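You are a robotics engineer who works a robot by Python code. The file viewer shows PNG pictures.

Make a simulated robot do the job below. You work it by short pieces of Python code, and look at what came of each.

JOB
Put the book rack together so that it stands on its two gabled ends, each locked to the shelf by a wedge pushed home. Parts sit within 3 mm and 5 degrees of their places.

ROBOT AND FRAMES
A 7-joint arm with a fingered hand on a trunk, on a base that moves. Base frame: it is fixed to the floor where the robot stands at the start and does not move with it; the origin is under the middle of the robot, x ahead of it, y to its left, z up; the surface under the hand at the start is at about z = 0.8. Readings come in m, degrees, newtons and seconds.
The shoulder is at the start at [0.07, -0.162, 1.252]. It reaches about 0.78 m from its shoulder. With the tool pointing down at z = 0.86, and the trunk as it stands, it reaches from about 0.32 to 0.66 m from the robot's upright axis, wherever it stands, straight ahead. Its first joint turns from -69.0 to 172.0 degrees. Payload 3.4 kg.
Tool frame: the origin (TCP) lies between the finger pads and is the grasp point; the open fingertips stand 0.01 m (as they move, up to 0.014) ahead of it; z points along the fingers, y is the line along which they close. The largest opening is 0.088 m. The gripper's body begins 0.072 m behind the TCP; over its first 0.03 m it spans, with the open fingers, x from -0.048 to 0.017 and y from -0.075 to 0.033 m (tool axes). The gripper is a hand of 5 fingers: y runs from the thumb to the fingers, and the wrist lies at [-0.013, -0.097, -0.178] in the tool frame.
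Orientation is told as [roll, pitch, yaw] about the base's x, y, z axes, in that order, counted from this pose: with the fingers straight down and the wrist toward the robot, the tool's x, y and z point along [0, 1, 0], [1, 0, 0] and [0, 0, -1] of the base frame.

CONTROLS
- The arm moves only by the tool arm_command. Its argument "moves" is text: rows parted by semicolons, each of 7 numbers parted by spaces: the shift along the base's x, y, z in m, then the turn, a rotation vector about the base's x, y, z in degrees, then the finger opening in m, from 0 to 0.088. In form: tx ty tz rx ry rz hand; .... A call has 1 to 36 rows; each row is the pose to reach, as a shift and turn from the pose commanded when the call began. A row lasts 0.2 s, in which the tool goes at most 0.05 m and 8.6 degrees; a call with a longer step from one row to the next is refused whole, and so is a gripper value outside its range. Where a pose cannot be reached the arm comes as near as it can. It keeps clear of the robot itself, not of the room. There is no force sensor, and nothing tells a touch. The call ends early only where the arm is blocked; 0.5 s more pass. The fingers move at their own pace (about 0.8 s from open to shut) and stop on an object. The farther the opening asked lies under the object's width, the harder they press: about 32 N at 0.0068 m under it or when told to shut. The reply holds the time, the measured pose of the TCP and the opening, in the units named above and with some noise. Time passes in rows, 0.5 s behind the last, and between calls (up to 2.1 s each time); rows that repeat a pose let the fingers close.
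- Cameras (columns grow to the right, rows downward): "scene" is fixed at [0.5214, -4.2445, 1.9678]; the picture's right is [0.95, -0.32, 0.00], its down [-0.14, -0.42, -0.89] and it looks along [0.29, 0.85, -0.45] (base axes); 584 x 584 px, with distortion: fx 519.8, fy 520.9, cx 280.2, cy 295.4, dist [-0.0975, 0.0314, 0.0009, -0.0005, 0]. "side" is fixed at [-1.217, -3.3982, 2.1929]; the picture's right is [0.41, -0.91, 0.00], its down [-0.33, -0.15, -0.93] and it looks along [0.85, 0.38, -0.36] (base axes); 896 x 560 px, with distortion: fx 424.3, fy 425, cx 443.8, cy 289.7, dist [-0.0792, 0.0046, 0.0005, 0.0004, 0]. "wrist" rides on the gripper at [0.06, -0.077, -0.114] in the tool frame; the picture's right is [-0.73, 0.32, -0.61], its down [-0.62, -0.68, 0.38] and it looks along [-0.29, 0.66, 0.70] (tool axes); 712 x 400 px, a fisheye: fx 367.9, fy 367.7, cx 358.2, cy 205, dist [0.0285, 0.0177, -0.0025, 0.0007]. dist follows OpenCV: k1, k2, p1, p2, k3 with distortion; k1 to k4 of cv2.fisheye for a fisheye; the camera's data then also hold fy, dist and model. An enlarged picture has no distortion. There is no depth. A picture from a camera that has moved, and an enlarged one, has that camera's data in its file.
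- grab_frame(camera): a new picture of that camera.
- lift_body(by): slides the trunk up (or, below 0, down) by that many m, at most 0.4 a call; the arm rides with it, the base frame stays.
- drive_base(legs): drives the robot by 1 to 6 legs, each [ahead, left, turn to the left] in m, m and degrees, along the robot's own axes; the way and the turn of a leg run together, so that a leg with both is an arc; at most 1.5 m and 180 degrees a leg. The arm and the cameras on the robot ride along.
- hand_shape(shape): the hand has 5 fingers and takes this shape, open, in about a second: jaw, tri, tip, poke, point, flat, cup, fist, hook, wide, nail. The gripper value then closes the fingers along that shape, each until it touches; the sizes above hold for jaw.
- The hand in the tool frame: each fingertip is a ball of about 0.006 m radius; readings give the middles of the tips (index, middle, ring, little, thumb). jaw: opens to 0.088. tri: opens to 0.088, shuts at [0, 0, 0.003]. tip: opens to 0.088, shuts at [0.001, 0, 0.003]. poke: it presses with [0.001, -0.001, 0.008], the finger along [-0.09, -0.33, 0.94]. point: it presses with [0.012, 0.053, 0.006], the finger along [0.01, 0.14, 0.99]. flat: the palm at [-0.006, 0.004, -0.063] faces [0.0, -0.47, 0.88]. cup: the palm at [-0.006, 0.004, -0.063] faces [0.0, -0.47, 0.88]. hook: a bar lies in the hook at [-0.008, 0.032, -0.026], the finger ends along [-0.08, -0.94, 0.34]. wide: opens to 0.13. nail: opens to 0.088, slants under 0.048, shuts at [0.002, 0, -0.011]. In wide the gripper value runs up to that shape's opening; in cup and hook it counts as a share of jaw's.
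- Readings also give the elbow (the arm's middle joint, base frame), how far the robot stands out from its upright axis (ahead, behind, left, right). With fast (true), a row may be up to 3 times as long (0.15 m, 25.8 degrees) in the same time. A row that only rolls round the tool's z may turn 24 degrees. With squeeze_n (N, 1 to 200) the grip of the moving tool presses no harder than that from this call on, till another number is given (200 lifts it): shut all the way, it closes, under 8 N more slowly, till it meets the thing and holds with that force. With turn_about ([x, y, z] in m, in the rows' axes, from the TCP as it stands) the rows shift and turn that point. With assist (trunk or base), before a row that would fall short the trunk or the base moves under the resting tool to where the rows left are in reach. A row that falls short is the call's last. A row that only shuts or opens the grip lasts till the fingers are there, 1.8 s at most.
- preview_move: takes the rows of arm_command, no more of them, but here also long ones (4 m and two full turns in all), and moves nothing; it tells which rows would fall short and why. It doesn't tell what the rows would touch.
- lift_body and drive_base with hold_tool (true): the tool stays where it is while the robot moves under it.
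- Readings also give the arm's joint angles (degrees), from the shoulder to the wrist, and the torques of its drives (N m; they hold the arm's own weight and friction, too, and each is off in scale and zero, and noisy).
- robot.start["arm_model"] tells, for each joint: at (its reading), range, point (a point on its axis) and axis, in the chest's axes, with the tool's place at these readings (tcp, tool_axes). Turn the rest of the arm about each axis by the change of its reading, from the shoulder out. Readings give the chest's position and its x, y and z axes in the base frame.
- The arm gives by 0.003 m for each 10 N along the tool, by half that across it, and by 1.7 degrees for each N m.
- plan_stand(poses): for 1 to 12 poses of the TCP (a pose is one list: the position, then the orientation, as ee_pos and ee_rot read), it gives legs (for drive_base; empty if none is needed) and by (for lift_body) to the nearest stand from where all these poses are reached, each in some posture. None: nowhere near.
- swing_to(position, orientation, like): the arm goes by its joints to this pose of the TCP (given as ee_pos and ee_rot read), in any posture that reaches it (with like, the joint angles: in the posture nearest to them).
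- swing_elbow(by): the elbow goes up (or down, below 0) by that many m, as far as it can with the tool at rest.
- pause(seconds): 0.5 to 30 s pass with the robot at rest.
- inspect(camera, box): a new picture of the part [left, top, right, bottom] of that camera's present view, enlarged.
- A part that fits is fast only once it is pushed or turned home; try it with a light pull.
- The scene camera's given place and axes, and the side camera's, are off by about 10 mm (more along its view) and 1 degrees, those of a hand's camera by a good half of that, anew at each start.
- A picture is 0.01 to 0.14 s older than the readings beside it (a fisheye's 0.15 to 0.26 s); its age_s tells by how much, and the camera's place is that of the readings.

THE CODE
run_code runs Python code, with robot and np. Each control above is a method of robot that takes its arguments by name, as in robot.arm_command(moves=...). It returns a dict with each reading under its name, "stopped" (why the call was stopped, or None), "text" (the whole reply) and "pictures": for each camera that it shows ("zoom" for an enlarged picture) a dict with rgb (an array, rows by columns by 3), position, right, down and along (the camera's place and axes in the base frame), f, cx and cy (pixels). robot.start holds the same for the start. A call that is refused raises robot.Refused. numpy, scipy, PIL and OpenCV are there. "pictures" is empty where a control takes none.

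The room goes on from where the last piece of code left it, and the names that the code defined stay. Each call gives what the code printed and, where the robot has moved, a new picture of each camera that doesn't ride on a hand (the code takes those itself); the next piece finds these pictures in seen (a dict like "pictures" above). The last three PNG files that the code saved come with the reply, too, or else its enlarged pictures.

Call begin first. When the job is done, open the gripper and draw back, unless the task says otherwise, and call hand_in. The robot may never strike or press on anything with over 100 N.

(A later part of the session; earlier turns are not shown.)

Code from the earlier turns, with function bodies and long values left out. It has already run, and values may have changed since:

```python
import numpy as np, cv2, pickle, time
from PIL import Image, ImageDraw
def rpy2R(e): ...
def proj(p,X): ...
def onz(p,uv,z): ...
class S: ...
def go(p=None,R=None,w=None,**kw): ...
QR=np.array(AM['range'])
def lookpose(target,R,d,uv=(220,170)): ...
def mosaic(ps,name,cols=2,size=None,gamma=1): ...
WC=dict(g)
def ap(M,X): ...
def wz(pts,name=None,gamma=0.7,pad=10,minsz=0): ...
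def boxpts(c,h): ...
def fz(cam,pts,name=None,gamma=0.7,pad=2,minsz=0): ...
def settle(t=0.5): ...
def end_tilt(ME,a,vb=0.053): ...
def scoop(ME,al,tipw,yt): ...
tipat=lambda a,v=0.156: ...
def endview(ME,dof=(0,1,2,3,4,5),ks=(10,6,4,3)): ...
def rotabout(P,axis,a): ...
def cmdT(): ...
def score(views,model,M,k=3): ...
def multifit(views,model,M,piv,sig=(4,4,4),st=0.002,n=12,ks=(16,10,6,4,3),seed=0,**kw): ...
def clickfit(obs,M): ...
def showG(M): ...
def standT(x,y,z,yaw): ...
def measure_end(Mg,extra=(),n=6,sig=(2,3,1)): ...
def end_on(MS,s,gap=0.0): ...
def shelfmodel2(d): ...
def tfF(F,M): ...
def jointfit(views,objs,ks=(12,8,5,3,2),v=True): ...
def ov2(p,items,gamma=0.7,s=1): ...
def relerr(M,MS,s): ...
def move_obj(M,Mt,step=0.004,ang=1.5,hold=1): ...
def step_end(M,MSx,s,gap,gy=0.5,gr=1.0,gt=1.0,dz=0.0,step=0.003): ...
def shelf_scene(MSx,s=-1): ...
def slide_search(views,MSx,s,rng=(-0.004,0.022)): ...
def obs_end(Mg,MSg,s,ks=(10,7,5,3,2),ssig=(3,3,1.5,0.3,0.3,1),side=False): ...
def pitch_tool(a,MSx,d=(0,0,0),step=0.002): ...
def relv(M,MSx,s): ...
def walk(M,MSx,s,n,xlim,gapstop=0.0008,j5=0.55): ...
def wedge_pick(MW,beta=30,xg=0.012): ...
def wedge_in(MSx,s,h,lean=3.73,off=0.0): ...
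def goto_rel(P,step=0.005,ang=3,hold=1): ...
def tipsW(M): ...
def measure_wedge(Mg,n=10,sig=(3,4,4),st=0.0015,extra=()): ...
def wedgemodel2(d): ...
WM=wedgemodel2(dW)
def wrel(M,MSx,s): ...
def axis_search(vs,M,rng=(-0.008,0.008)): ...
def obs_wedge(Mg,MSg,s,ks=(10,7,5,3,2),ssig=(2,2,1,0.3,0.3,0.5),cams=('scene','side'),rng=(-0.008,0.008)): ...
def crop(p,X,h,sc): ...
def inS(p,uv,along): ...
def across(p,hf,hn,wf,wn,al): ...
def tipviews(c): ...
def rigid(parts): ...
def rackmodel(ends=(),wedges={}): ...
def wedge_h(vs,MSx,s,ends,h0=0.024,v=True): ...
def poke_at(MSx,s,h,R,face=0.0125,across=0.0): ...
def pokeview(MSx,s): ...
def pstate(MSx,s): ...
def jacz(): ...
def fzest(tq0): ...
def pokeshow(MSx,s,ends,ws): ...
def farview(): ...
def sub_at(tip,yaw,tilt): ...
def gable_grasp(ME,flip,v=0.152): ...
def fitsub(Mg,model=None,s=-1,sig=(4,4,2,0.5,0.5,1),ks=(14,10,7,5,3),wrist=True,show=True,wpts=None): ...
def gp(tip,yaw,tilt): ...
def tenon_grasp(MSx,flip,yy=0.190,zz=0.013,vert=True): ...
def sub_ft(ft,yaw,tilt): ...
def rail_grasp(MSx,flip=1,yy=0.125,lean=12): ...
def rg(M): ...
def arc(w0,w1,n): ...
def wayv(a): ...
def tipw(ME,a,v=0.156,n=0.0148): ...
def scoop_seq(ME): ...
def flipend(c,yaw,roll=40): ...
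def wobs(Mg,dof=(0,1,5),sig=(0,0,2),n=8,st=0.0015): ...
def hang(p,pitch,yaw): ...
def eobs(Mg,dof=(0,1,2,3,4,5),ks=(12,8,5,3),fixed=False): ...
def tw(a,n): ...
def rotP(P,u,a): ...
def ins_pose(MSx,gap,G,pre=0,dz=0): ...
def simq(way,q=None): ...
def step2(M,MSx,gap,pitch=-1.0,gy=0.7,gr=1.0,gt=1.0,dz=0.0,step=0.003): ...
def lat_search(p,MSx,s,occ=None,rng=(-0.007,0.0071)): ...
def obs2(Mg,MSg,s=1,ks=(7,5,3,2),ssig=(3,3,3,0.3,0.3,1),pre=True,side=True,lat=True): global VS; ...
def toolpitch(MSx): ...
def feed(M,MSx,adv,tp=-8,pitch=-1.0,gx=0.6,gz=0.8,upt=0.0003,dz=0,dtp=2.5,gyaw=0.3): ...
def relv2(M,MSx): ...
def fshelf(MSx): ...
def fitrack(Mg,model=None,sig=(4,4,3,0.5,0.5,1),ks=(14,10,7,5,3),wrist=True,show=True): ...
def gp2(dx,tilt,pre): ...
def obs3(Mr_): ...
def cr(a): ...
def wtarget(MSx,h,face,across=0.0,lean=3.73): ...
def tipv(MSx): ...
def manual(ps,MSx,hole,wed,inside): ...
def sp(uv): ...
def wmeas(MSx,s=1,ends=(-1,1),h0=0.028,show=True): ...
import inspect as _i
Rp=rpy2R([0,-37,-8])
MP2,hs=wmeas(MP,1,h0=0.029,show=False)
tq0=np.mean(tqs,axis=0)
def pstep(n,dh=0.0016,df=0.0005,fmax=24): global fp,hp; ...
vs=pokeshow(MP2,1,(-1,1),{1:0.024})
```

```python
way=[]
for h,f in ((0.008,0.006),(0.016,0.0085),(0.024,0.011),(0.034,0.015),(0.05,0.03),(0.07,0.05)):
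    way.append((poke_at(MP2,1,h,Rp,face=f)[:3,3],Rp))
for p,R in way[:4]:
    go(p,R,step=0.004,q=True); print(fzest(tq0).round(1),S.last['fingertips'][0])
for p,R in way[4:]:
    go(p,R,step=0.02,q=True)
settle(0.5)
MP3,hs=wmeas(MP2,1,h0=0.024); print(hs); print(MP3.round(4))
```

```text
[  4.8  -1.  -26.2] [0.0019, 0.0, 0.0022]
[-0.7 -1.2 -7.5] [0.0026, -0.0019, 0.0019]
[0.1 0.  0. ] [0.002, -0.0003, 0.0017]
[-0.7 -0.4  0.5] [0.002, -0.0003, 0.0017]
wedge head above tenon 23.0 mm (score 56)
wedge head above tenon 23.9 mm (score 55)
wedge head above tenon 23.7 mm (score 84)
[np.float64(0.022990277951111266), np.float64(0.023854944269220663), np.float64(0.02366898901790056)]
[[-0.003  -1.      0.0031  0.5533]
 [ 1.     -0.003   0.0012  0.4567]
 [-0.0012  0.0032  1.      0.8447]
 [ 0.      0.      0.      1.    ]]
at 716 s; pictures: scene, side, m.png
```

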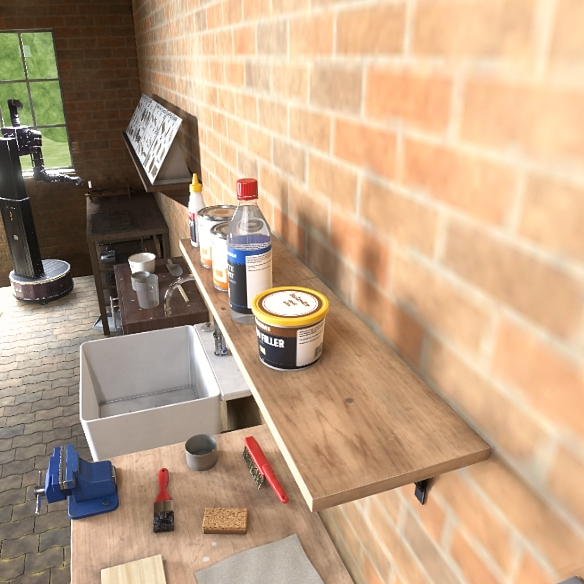

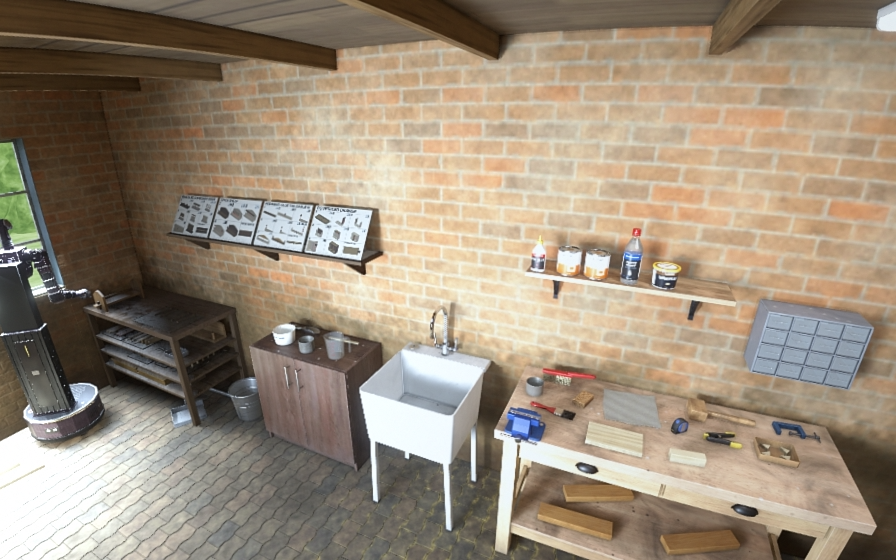

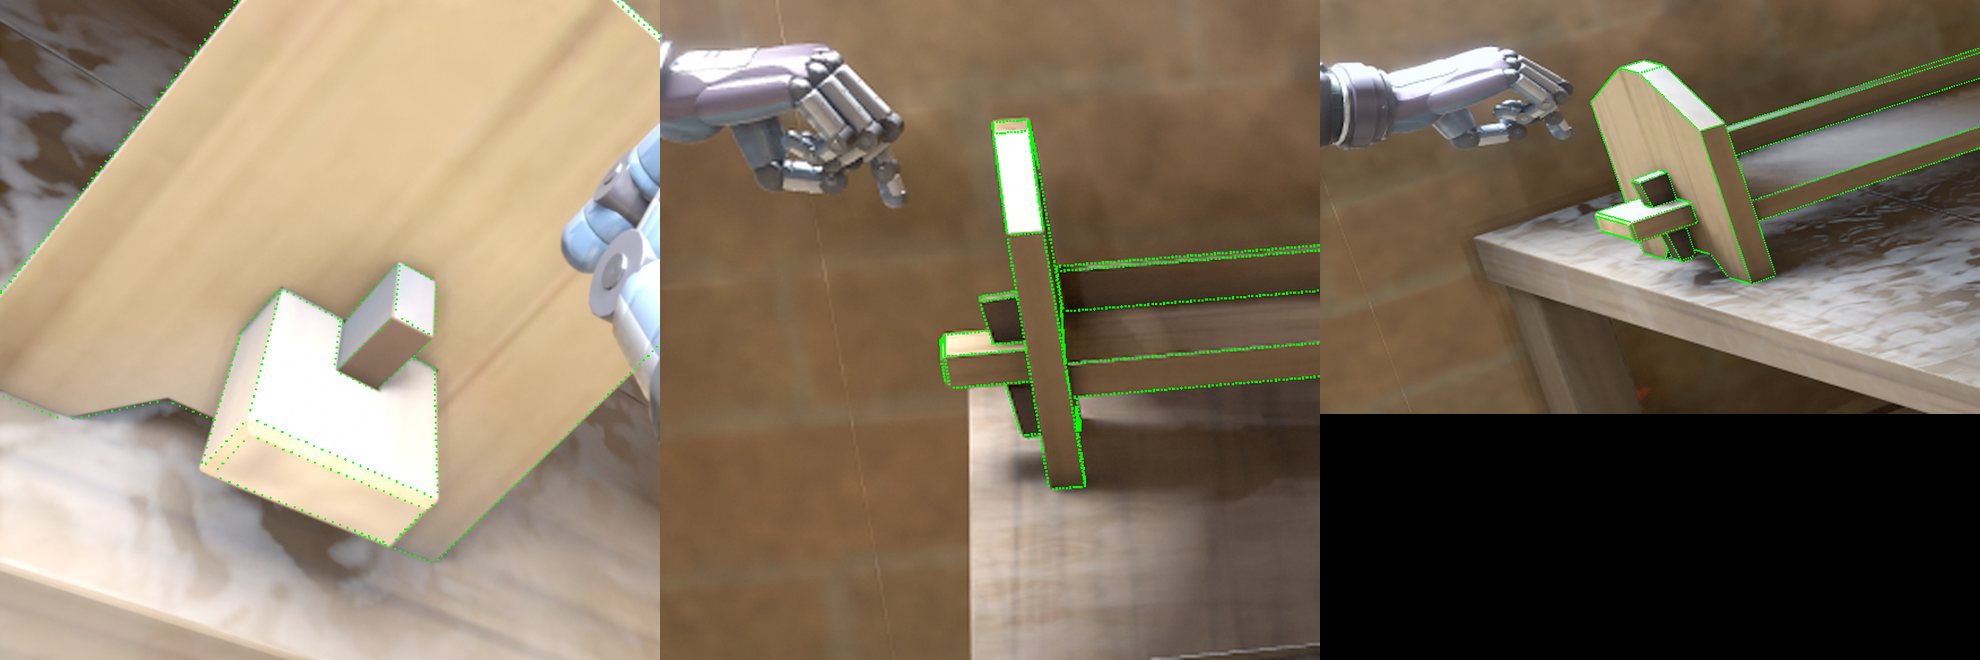

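```python
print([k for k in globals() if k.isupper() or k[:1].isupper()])
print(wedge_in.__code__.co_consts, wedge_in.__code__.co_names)
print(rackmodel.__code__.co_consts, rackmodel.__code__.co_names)
a=robot.inspect(camera='side',box=[165,185,275,255]); b=robot.inspect(camera='side',box=[245,190,385,270])
Image.fromarray(a['pictures']['zoom']['rgb']).save('p1.png'); Image.fromarray(b['pictures']['zoom']['rgb']).save('p2.png')
```

```text
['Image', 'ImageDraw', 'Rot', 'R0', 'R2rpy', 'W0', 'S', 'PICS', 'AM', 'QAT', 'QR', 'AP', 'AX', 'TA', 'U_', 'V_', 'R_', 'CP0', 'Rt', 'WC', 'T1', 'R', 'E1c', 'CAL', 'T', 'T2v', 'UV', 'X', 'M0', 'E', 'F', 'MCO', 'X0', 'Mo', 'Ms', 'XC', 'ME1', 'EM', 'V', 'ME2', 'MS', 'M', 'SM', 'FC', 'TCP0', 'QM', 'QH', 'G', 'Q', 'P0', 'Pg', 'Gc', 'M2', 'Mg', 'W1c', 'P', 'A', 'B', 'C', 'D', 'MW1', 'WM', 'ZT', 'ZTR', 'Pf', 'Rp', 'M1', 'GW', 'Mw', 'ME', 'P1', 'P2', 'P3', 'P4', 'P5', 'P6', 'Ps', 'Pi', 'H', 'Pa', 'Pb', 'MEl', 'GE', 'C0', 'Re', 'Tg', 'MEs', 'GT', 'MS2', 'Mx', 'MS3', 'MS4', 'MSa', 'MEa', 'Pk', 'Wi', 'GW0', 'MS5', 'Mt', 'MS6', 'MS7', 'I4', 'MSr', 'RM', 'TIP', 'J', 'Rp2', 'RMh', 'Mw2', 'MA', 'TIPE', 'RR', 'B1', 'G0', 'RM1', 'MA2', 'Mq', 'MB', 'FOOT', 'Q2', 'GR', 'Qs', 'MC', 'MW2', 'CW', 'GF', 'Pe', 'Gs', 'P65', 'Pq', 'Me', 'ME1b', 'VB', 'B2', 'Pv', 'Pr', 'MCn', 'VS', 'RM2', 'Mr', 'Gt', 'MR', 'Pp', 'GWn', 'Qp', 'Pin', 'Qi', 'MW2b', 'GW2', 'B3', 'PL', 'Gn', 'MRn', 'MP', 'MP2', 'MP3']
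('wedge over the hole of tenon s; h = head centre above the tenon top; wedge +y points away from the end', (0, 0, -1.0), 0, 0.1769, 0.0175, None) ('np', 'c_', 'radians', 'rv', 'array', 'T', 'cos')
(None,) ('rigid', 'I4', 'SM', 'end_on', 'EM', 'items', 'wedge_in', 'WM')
at 716 s; pictures: p1.png, p2.png
```

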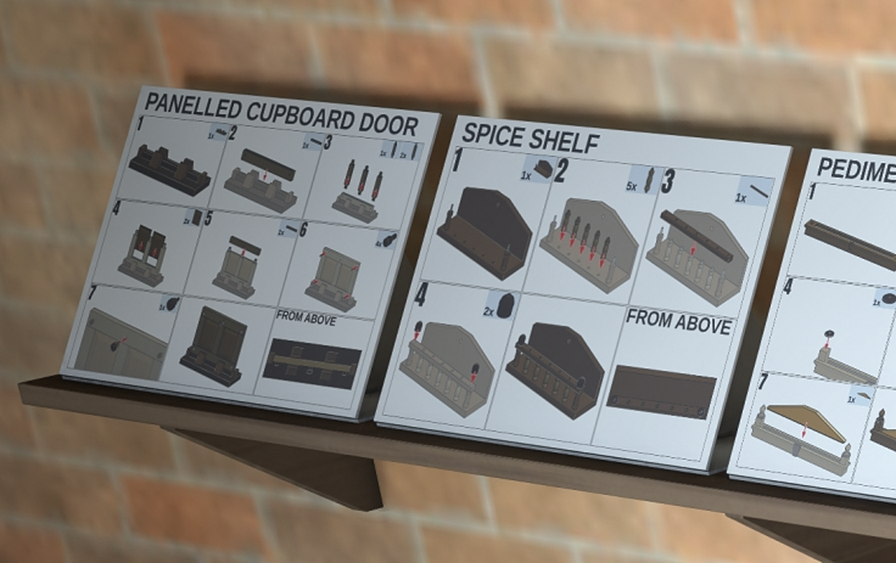

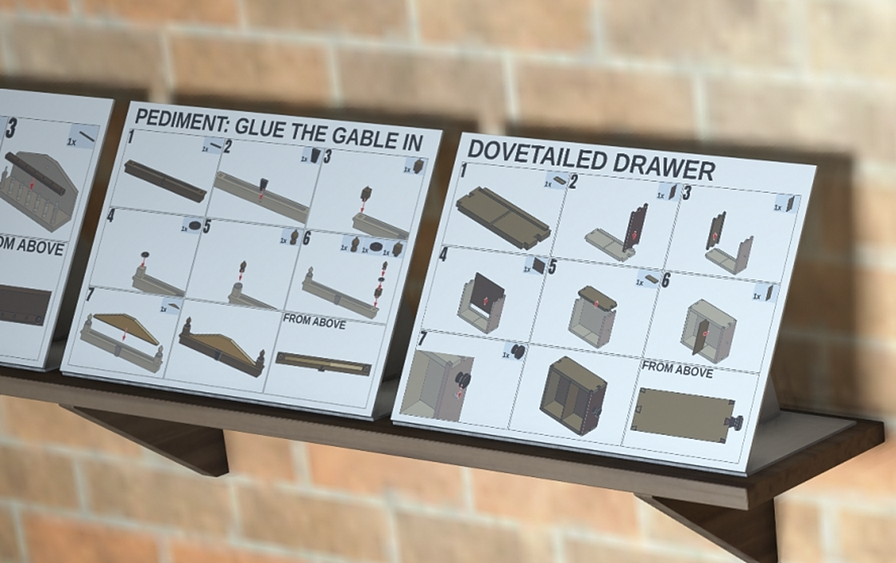

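```python
def desc(m,d=0):
    if isinstance(m,dict): return {k:desc(v) for k,v in m.items()}
    if isinstance(m,(list,tuple)): return [desc(x) for x in m[:3]]+['n=%d'%len(m)]
    if isinstance(m,np.ndarray): return (m.shape,m.min(0).round(4).tolist() if m.ndim==2 else m.round(4).tolist(),m.max(0).round(4).tolist() if m.ndim==2 else '')
    return m
print(desc(WM)); print(type(WM))
try:
    for x in WM:
        print(x if not isinstance(x,np.ndarray) or x.size<100 else x.shape)
except Exception as e: print(e)
c=ap(MP3,[0,-0.18,0.02]); vs=[fz(cam,boxpts(c,(0.05,0.04,0.06))) for cam in ('scene','side')]
(Mf,),vs=jointfit(vs,[(MP3,rackmodel((-1,1)),(0,-0.18,0.009),(3,3,3,0.3,0.3,0.5))],ks=(14,10,7,5,3),v=False)
hs=[wedge_h([v],Mf,-1,(-1,1),h0=0.024) for v in vs]
mosaic([ov2(v,[(Mf,rackmodel((-1,1),{-1:0.024}))]) for v in vs]+[v['rgb'] for v in vs],'m',cols=2,size=800)
```

```text
[((16, 2, 3), [[[0.0, -0.0101, 0.006], [0.0737, -0.0053, 0.006]], [[0.0, -0.0101, -0.006], [0.0737, -0.0053, -0.006]], [[0.0, -0.0101, -0.006], [0.0, -0.0101, 0.006]], [[0.0737, -0.0053, 0.006], [0.0737, 0.0053, 0.006]], [[0.0737, -0.0053, -0.006], [0.0737, 0.0053, -0.006]], [[0.0737, -0.0053, -0.006], [0.0737, -0.0053, 0.006]], [[0.0737, 0.0053, 0.006], [0.0, 0.0101, 0.006]], [[0.0737, 0.0053, -0.006], [0.0, 0.0101, -0.006]], [[0.0737, 0.0053, -0.006], [0.0737, 0.0053, 0.006]], [[0.0, 0.0101, 0.006], [0.0, -0.0101, 0.006]], [[0.0, 0.0101, -0.006], [0.0, -0.0101, -0.006]], [[0.0, 0.0101, -0.006], [0.0, 0.0101, 0.006]], [[0.0759, -0.0035, -0.0042], [0.0759, 0.0035, -0.0042]], [[0.0759, 0.0035, -0.0042], [0.0759, 0.0035, 0.0042]], [[0.0759, 0.0035, 0.0042], [0.0759, -0.0035, 0.0042]], [[0.0759, -0.0035, 0.0042], [0.0759, -0.0035, -0.0042]]], ''), [[[((3,), [0.0, -0.0101, -0.006], ''), ((3,), [0.0737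, -0.0053, -0.006], ''), ((3,), [0.0737, -0.0053, 0.006], ''), 'n=4'], ['n=0'], 'n=2'], [[((3,), [0.0737, -0.0053, -0.006], ''), ((3,), [0.0737, 0.0053, -0.006], ''), ((3,), [0.0737, 0.0053, 0.006], ''), 'n=4'], ['n=0'], 'n=2'], [[((3,), [0.0737, 0.0053, -0.006], ''), ((3,), [0.0, 0.0101, -0.006], ''), ((3,), [0.0, 0.0101, 0.006], ''), 'n=4'], ['n=0'], 'n=2'], 'n=11'], 'n=2']
<class 'tuple'>
[[[ 0.     -0.0101  0.006 ]
  [ 0.0737 -0.0053  0.006 ]]

 [[ 0.     -0.0101 -0.006 ]
  [ 0.0737 -0.0053 -0.006 ]]

 [[ 0.     -0.0101 -0.006 ]
  [ 0.     -0.0101  0.006 ]]

 [[ 0.0737 -0.0053  0.006 ]
  [ 0.0737  0.0053  0.006 ]]

 [[ 0.0737 -0.0053 -0.006 ]
  [ 0.0737  0.0053 -0.006 ]]

 [[ 0.0737 -0.0053 -0.006 ]
  [ 0.0737 -0.0053  0.006 ]]

 [[ 0.0737  0.0053  0.006 ]
  [ 0.      0.0101  0.006 ]]

 [[ 0.0737  0.0053 -0.006 ]
  [ 0.      0.0101 -0.006 ]]

 [[ 0.0737  0.0053 -0.006 ]
  [ 0.0737  0.0053  0.006 ]]

 [[ 0.      0.0101  0.006 ]
  [ 0.     -0.0101  0.006 ]]

 [[ 0.      0.0101 -0.006 ]
  [ 0.     -0.0101 -0.006 ]]

 [[ 0.      0.0101 -0.006 ]
  [ 0.      0.0101  0.006 ]]

 [[ 0.0759 -0.0035 -0.0042]
  [ 0.0759  0.0035 -0.0042]]

 [[ 0.0759  0.0035 -0.0042]
  [ 0.0759  0.0035  0.0042]]

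 [[ 0.0759  0.0035  0.0042]
  [ 0.0759 -0.0035  0.0042]]

 [[ 0.0759 -0.0035  0.0042]
  [ 0.0759 -0.0035 -0.0042]]]
[([array([ 0.    , -0.0101, -0.006 ]), array([ 0.0737, -0.0053, -0.006 ]), array([ 0.0737, -0.0053,  0.006 ]), array([ 0.    , -0.0101,  0.006 ])], []), ([array([ 0.0737, -0.0053, -0.006 ]), array([ 0.0737,  0.0053, -0.006 ]), array([0.0737, 0.0053, 0.006 ]), array([ 0.0737, -0.0053,  0.006 ])], []), ([array([ 0.0737,  0.0053, -0.006 ]), array([ 0.    ,  0.0101, -0.006 ]), array([0.    , 0.0101, 0.006 ]), array([0.0737, 0.0053, 0.006 ])], []), ([array([ 0.    ,  0.0101, -0.006 ]), array([ 0.    , -0.0101, -0.006 ]), array([ 0.    , -0.0101,  0.006 ]), array([0.    , 0.0101, 0.006 ])], []), ([array([ 0.    , -0.0101, -0.006 ]), array([ 0.0737, -0.0053, -0.006 ]), array([ 0.0737,  0.0053, -0.006 ]), array([ 0.    ,  0.0101, -0.006 ])], []), ([array([ 0.    , -0.0101,  0.006 ]), array([ 0.0737, -0.0053,  0.006 ]), array([0.0737, 0.0053, 0.006 ]), array([0.    , 0.0101, 0.006 ])], []), ([array([ 0.0737, -0.0053, -0.006 ]), array([ 0.0737,  0.0053, -0.006 ]), array([ 0.0759,  0.0035, -0.0042]), array([ 0.0759, -0.0035, -0.0042])], []), ([array([ 0.0737,  0.0053, -0.006 ]), array([0.0737, 0.0053, 0.006 ]), array([0.0759, 0.0035, 0.0042]), array([ 0.0759,  0.0035, -0.0042])], []), ([array([0.0737, 0.0053, 0.006 ]), array([ 0.0737, -0.0053,  0.006 ]), array([ 0.0759, -0.0035,  0.0042]), array([0.0759, 0.0035, 0.0042])], []), ([array([ 0.0737, -0.0053,  0.006 ]), array([ 0.0737, -0.0053, -0.006 ]), array([ 0.0759, -0.0035, -0.0042]), array([ 0.0759, -0.0035,  0.0042])], []), ([array([ 0.0759, -0.0035, -0.0042]), array([ 0.0759,  0.0035, -0.0042]), array([0.0759, 0.0035, 0.0042]), array([ 0.0759, -0.0035,  0.0042])], [])]
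wedge head above tenon 25.6 mm (score 47)
wedge head above tenon 12.0 mm (score 1)
at 716 s; pictures: m.png
```

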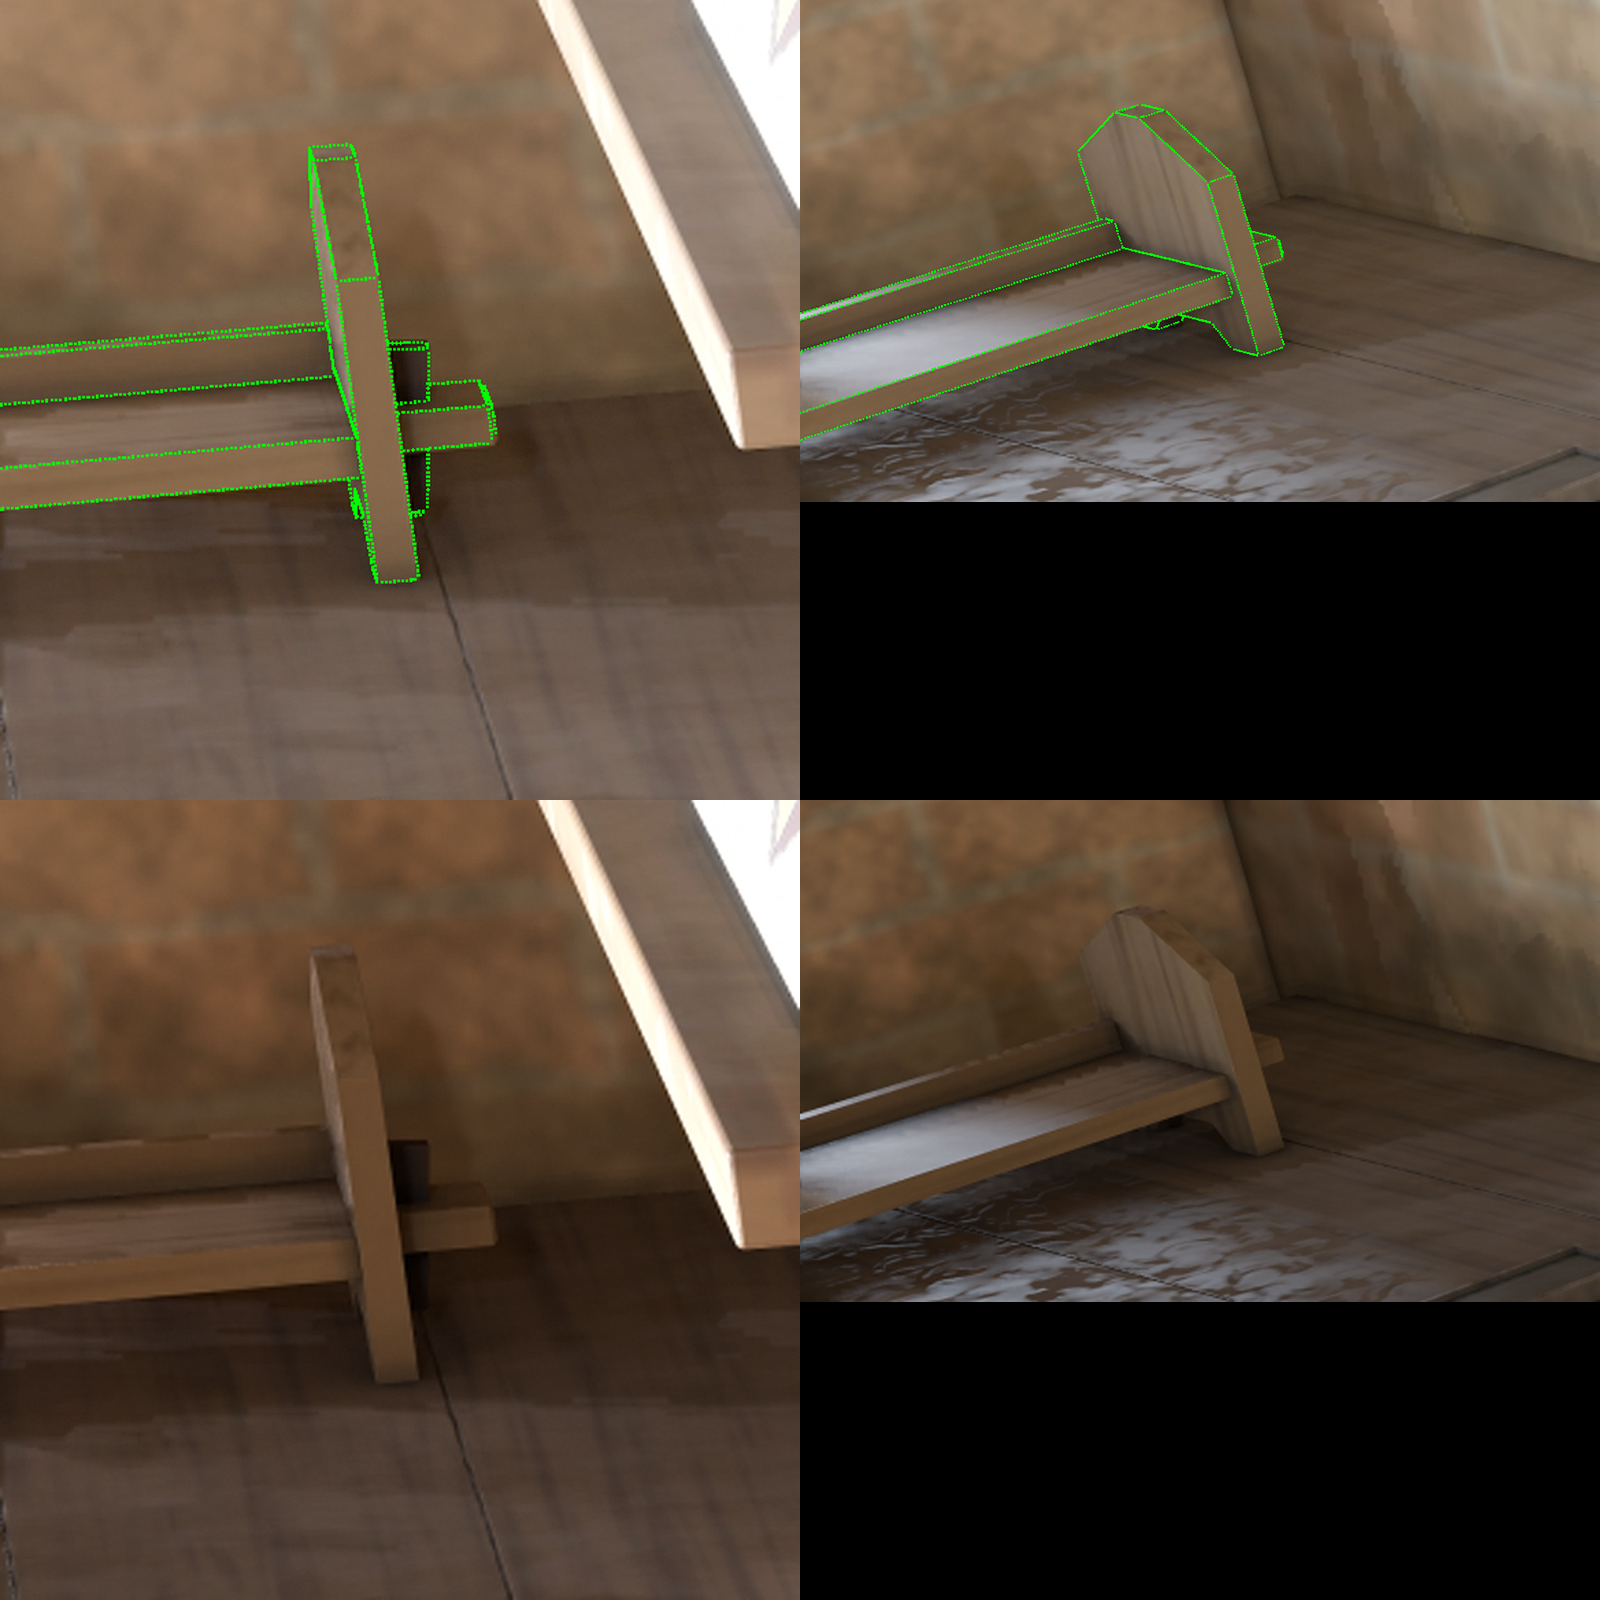

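```python
ims=[]
for s in (-1,1):
    for k,hw in enumerate(((0.03,0.02,0.05),(0.04,0.03,0.055),(0.05,0.04,0.06),(0.06,0.04,0.08))):
        c=ap(MP3,[0,s*0.18,0.01]); v=fz('scene',boxpts(c,hw))
        (Mf,),vs=jointfit([v],[(MP3,rackmodel((-1,1)),(0,s*0.18,0.009),(3,1,3,0.2,0.2,0.3))],ks=(10,7,5,3),v=False)
        print(s,v['rgb'].shape,round(v['f']),end=' '); wedge_h(vs,Mf,s,(-1,1),h0=0.024)
        if k==0:
            uv=proj(vs[0],c)[0]; kk=vs[0]['f']*0.06/4.85
            cr=np.array(Image.fromarray(vs[0]['rgb']).crop((uv[0]-kk,uv[1]-kk,uv[0]+kk,uv[1]+kk)).resize((900,900),Image.BICUBIC))
            ims.append((255*np.clip(cr/200.,0,1)**0.6).astype(np.uint8))
mosaic(ims,'m',cols=2,size=900)
```

```text
-1 (584, 584, 3) 7444 wedge head above tenon 26.0 mm (score 46)
-1 (584, 584, 3) 7444 wedge head above tenon 25.9 mm (score 47)
-1 (584, 584, 3) 7444 wedge head above tenon 25.8 mm (score 47)
-1 (584, 584, 3) 7444 wedge head above tenon 25.6 mm (score 51)
1 (584, 584, 3) 7444 wedge head above tenon 25.4 mm (score 48)
1 (584, 584, 3) 7444 wedge head above tenon 25.1 mm (score 47)
1 (584, 584, 3) 7444 wedge head above tenon 24.9 mm (score 49)
1 (584, 584, 3) 7444 wedge head above tenon 25.3 mm (score 51)
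at 716 s; pictures: m.png
```

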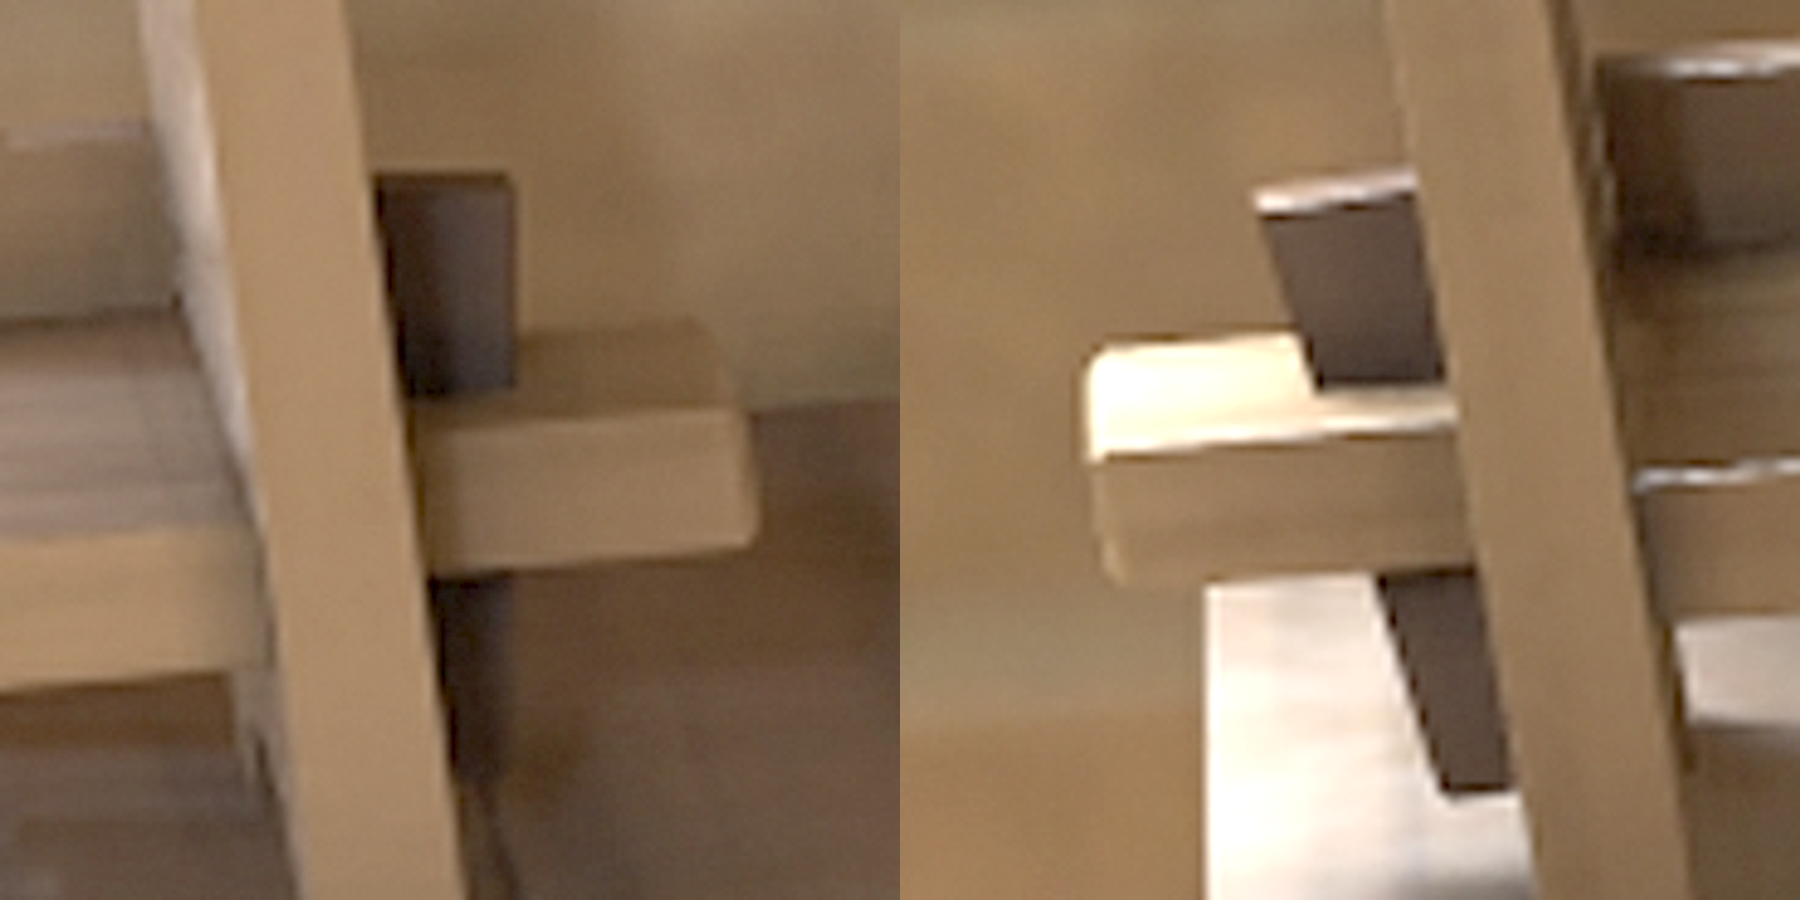

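```python
c=ap(MP3,[0,0.18,0.025]); za=wz(boxpts(c,(0.02,0.02,0.025)),pad=4)
settle(20)
zb=wz(boxpts(c,(0.02,0.02,0.025)),pad=4)
ov=fz('side',boxpts((0.63,0.1,0.82),(0.28,0.55,0.05)))
Image.fromarray((255*np.clip(ov['rgb']/220.,0,1)**0.6).astype(np.uint8)).save('ov.png')
mosaic([za['rgb'],zb['rgb']],'m',cols=2,size=900)
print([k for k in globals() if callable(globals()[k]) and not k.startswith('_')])
```

```text
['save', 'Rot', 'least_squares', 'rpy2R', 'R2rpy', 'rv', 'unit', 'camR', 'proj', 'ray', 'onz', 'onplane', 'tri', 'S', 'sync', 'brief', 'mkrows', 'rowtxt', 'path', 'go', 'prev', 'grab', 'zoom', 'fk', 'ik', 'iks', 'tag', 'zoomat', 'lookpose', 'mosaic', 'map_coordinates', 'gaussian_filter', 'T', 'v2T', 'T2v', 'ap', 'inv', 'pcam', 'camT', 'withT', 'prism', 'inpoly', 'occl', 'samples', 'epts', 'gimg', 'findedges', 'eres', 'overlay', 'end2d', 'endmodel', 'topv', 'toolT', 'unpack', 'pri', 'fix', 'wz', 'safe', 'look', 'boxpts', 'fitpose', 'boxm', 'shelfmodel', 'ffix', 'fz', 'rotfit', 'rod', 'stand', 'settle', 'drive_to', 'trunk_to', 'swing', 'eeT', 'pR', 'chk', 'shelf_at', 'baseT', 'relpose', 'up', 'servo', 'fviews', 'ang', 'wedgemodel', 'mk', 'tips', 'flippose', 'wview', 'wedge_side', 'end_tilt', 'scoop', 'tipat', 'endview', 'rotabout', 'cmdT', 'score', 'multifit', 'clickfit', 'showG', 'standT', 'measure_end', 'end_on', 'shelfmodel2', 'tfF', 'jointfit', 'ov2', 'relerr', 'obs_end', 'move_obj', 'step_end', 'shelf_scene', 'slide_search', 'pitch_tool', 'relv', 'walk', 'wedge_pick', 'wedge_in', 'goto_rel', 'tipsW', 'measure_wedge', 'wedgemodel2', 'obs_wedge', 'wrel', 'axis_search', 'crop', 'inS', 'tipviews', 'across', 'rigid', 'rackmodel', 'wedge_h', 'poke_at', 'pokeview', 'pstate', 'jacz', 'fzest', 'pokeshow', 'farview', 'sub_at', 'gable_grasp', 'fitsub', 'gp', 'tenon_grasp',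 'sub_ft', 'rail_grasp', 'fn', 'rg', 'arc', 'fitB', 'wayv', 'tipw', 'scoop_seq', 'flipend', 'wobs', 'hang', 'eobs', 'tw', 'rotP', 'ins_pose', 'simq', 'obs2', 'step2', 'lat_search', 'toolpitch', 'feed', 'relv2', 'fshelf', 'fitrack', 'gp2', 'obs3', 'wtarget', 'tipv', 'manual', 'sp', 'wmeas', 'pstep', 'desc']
at 736 s; pictures: scene, side, ov.png, m.png
```

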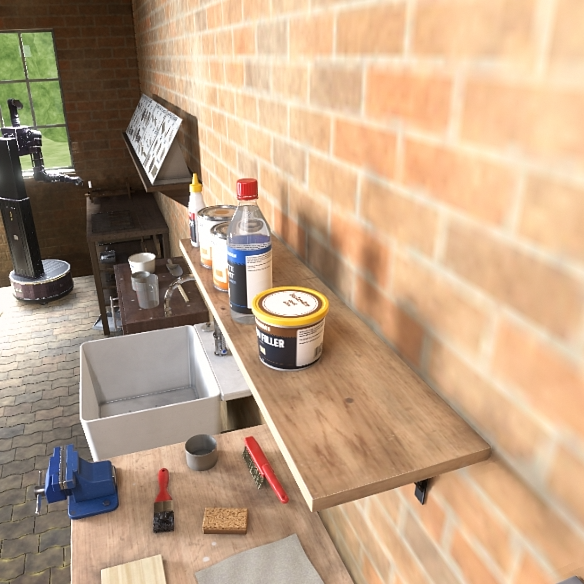

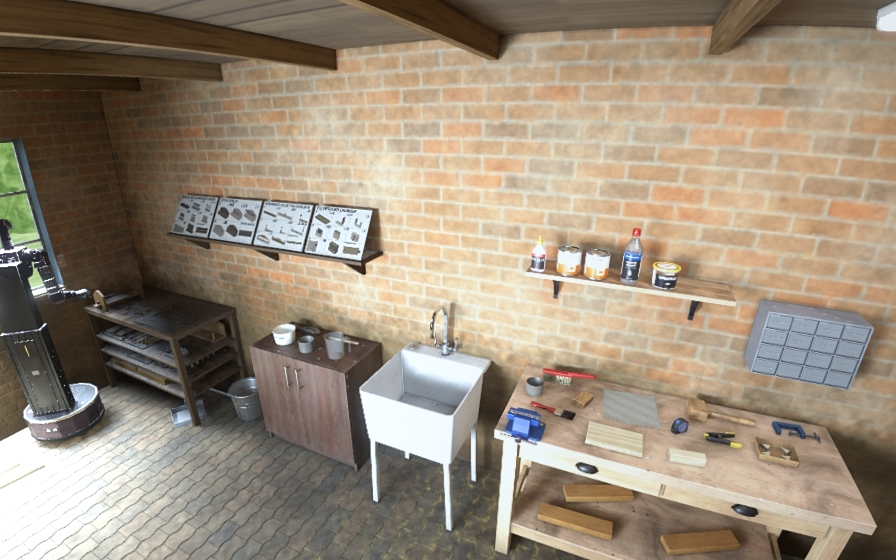

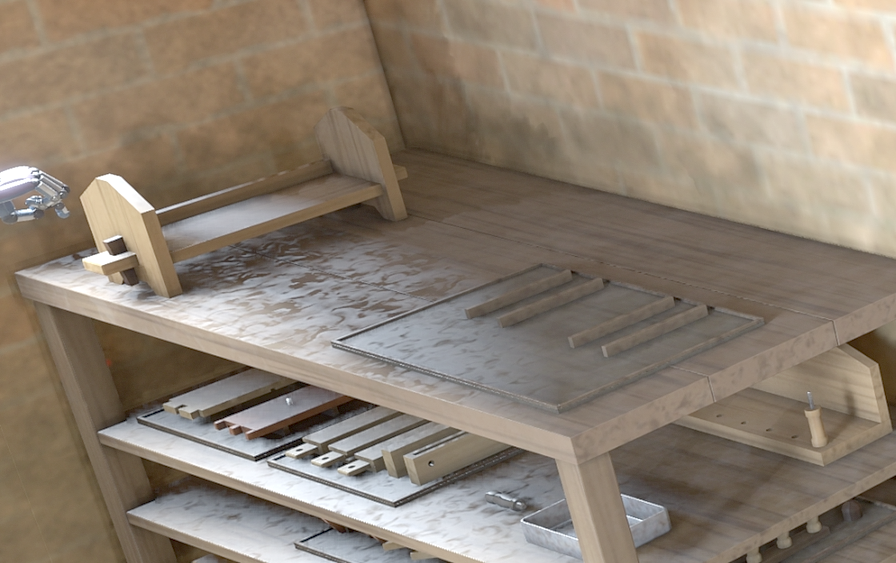

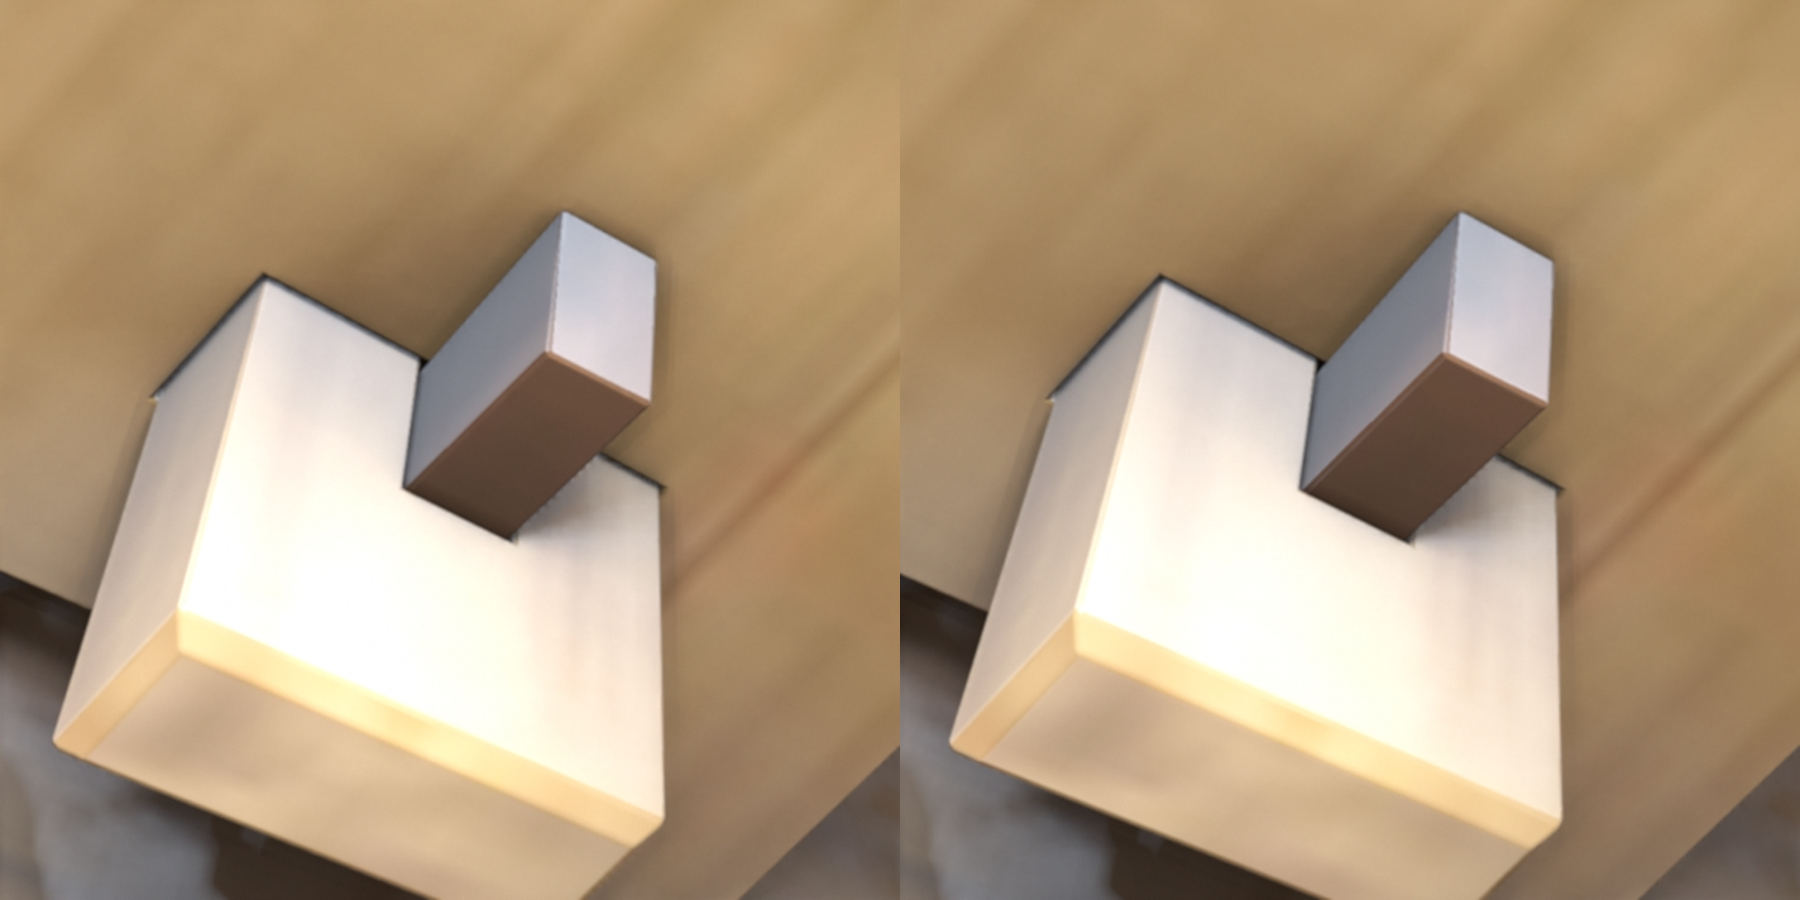

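```python
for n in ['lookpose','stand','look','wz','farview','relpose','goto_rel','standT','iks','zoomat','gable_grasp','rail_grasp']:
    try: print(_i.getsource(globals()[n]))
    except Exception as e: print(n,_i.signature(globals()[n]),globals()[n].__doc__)
print(WC if not isinstance(WC,np.ndarray) else WC.round(3)); print(QR)
for uv in ((333,343),(541,264),(765,322),(559,410)): print(onz(ov,uv,0.803))
```

```text
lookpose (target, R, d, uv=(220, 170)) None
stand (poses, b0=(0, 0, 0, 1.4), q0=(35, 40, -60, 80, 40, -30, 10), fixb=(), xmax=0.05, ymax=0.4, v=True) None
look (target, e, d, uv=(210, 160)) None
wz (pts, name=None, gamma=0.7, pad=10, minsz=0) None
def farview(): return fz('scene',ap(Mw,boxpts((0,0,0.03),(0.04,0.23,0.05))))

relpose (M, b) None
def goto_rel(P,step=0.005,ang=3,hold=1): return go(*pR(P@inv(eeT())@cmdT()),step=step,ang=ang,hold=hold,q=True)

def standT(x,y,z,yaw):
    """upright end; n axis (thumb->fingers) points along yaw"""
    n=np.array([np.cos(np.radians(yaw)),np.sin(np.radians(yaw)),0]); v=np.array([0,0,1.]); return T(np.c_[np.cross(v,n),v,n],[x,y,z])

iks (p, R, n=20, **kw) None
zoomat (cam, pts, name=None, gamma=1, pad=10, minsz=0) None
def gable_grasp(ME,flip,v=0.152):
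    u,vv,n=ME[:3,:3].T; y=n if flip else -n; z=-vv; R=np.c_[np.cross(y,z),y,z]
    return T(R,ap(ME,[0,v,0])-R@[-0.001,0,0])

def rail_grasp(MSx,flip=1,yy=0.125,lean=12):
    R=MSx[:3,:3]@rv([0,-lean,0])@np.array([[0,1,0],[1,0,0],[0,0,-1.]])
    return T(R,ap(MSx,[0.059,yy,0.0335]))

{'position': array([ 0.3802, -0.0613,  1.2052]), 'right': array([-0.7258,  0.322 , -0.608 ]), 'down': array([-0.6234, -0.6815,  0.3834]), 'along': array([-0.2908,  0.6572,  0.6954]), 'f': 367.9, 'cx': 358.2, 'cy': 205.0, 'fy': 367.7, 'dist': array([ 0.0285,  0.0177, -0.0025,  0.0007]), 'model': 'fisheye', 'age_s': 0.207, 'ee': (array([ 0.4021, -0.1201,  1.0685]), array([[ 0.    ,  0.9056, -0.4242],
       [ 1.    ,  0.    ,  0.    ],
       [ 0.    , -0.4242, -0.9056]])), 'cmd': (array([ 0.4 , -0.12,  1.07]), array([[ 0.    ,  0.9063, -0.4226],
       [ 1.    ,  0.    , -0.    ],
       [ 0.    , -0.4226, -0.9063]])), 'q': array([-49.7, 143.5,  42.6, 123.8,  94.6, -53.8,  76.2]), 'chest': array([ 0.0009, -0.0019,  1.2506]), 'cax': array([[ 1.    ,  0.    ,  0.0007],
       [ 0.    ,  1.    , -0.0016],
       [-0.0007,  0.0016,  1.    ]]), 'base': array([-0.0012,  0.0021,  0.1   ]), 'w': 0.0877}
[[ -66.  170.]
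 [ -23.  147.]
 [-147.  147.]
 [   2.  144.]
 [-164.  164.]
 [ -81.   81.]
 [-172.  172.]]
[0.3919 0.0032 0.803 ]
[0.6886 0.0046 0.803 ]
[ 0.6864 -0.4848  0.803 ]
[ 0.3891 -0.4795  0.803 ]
at 736 s; pictures: none, as the robot has not moved
```

```python
tgt=ap(MP3,[0,-0.178,0.03]); print(tgt)
camt=np.array([0.06,-0.077,-0.114]); wr=np.array([-0.013,-0.097,-0.178])
print(lookpose(tgt,rpy2R([0,-30,60]),0.3))
for rpy in ([0,-30,45],[0,-30,60],[0,-40,60],[0,-40,75],[20,-40,45],[30,-30,45],[0,-40,90]):
  for uv in ((120,150),(220,170)):
    R=rpy2R(rpy); p=lookpose(tgt,R,0.35,uv); p=p[0] if isinstance(p,tuple) else p
    print(rpy,uv,'tcp',p.round(3),'cam',(p+R@camt).round(3),'wrist',(p+R@wr).round(3))
```

```text
[0.7314 0.4572 0.8742]
[0.7246 0.2938 0.9465]
[0, -30, 45] (120, 150) tcp [0.735 0.234 1.   ] cam [0.605 0.189 1.061] wrist [0.621 0.103 1.106]
[0, -30, 45] (220, 170) tcp [0.653 0.268 0.969] cam [0.523 0.223 1.029] wrist [0.54  0.136 1.074]
[0, -30, 60] (120, 150) tcp [0.792 0.243 1.   ] cam [0.678 0.166 1.061] wrist [0.717 0.087 1.106]
[0, -30, 60] (220, 170) tcp [0.705 0.254 0.969] cam [0.591 0.177 1.029] wrist [0.629 0.097 1.074]
[0, -40, 60] (120, 150) tcp [0.782 0.226 0.971] cam [0.664 0.141 1.009] wrist [0.699 0.056 1.045]
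[0, -40, 60] (220, 170) tcp [0.698 0.242 0.934] cam [0.58  0.157 0.972] wrist [0.615 0.072 1.008]
[0, -40, 75] (120, 150) tcp [0.841 0.247 0.971] cam [0.748 0.135 1.009] wrist [0.804 0.061 1.045]
[0, -40, 75] (220, 170) tcp [0.755 0.241 0.934] cam [0.662 0.128 0.972] wrist [0.718 0.055 1.008]
[20, -40, 45] (120, 150) tcp [0.789 0.212 0.921] cam [0.677 0.125 0.969] wrist [0.714 0.034 0.983]
[20, -40, 45] (220, 170) tcp [0.7   0.236 0.906] cam [0.588 0.148 0.954] wrist [0.625 0.057 0.968]
[30, -30, 45] (120, 150) tcp [0.823 0.221 0.909] cam [0.734 0.124 0.982] wrist [0.782 0.038 0.989]
[30, -30, 45] (220, 170) tcp [0.73  0.235 0.914] cam [0.641 0.139 0.987] wrist [0.689 0.052 0.994]
[0, -40, 90] (120, 150) tcp [0.891 0.282 0.971] cam [0.831 0.15  1.009] wrist [0.904 0.094 1.045]
[0, -40, 90] (220, 170) tcp [0.81  0.254 0.934] cam [0.75  0.122 0.972] wrist [0.823 0.065 1.008]
at 736 s; pictures: none, as the robot has not moved
```

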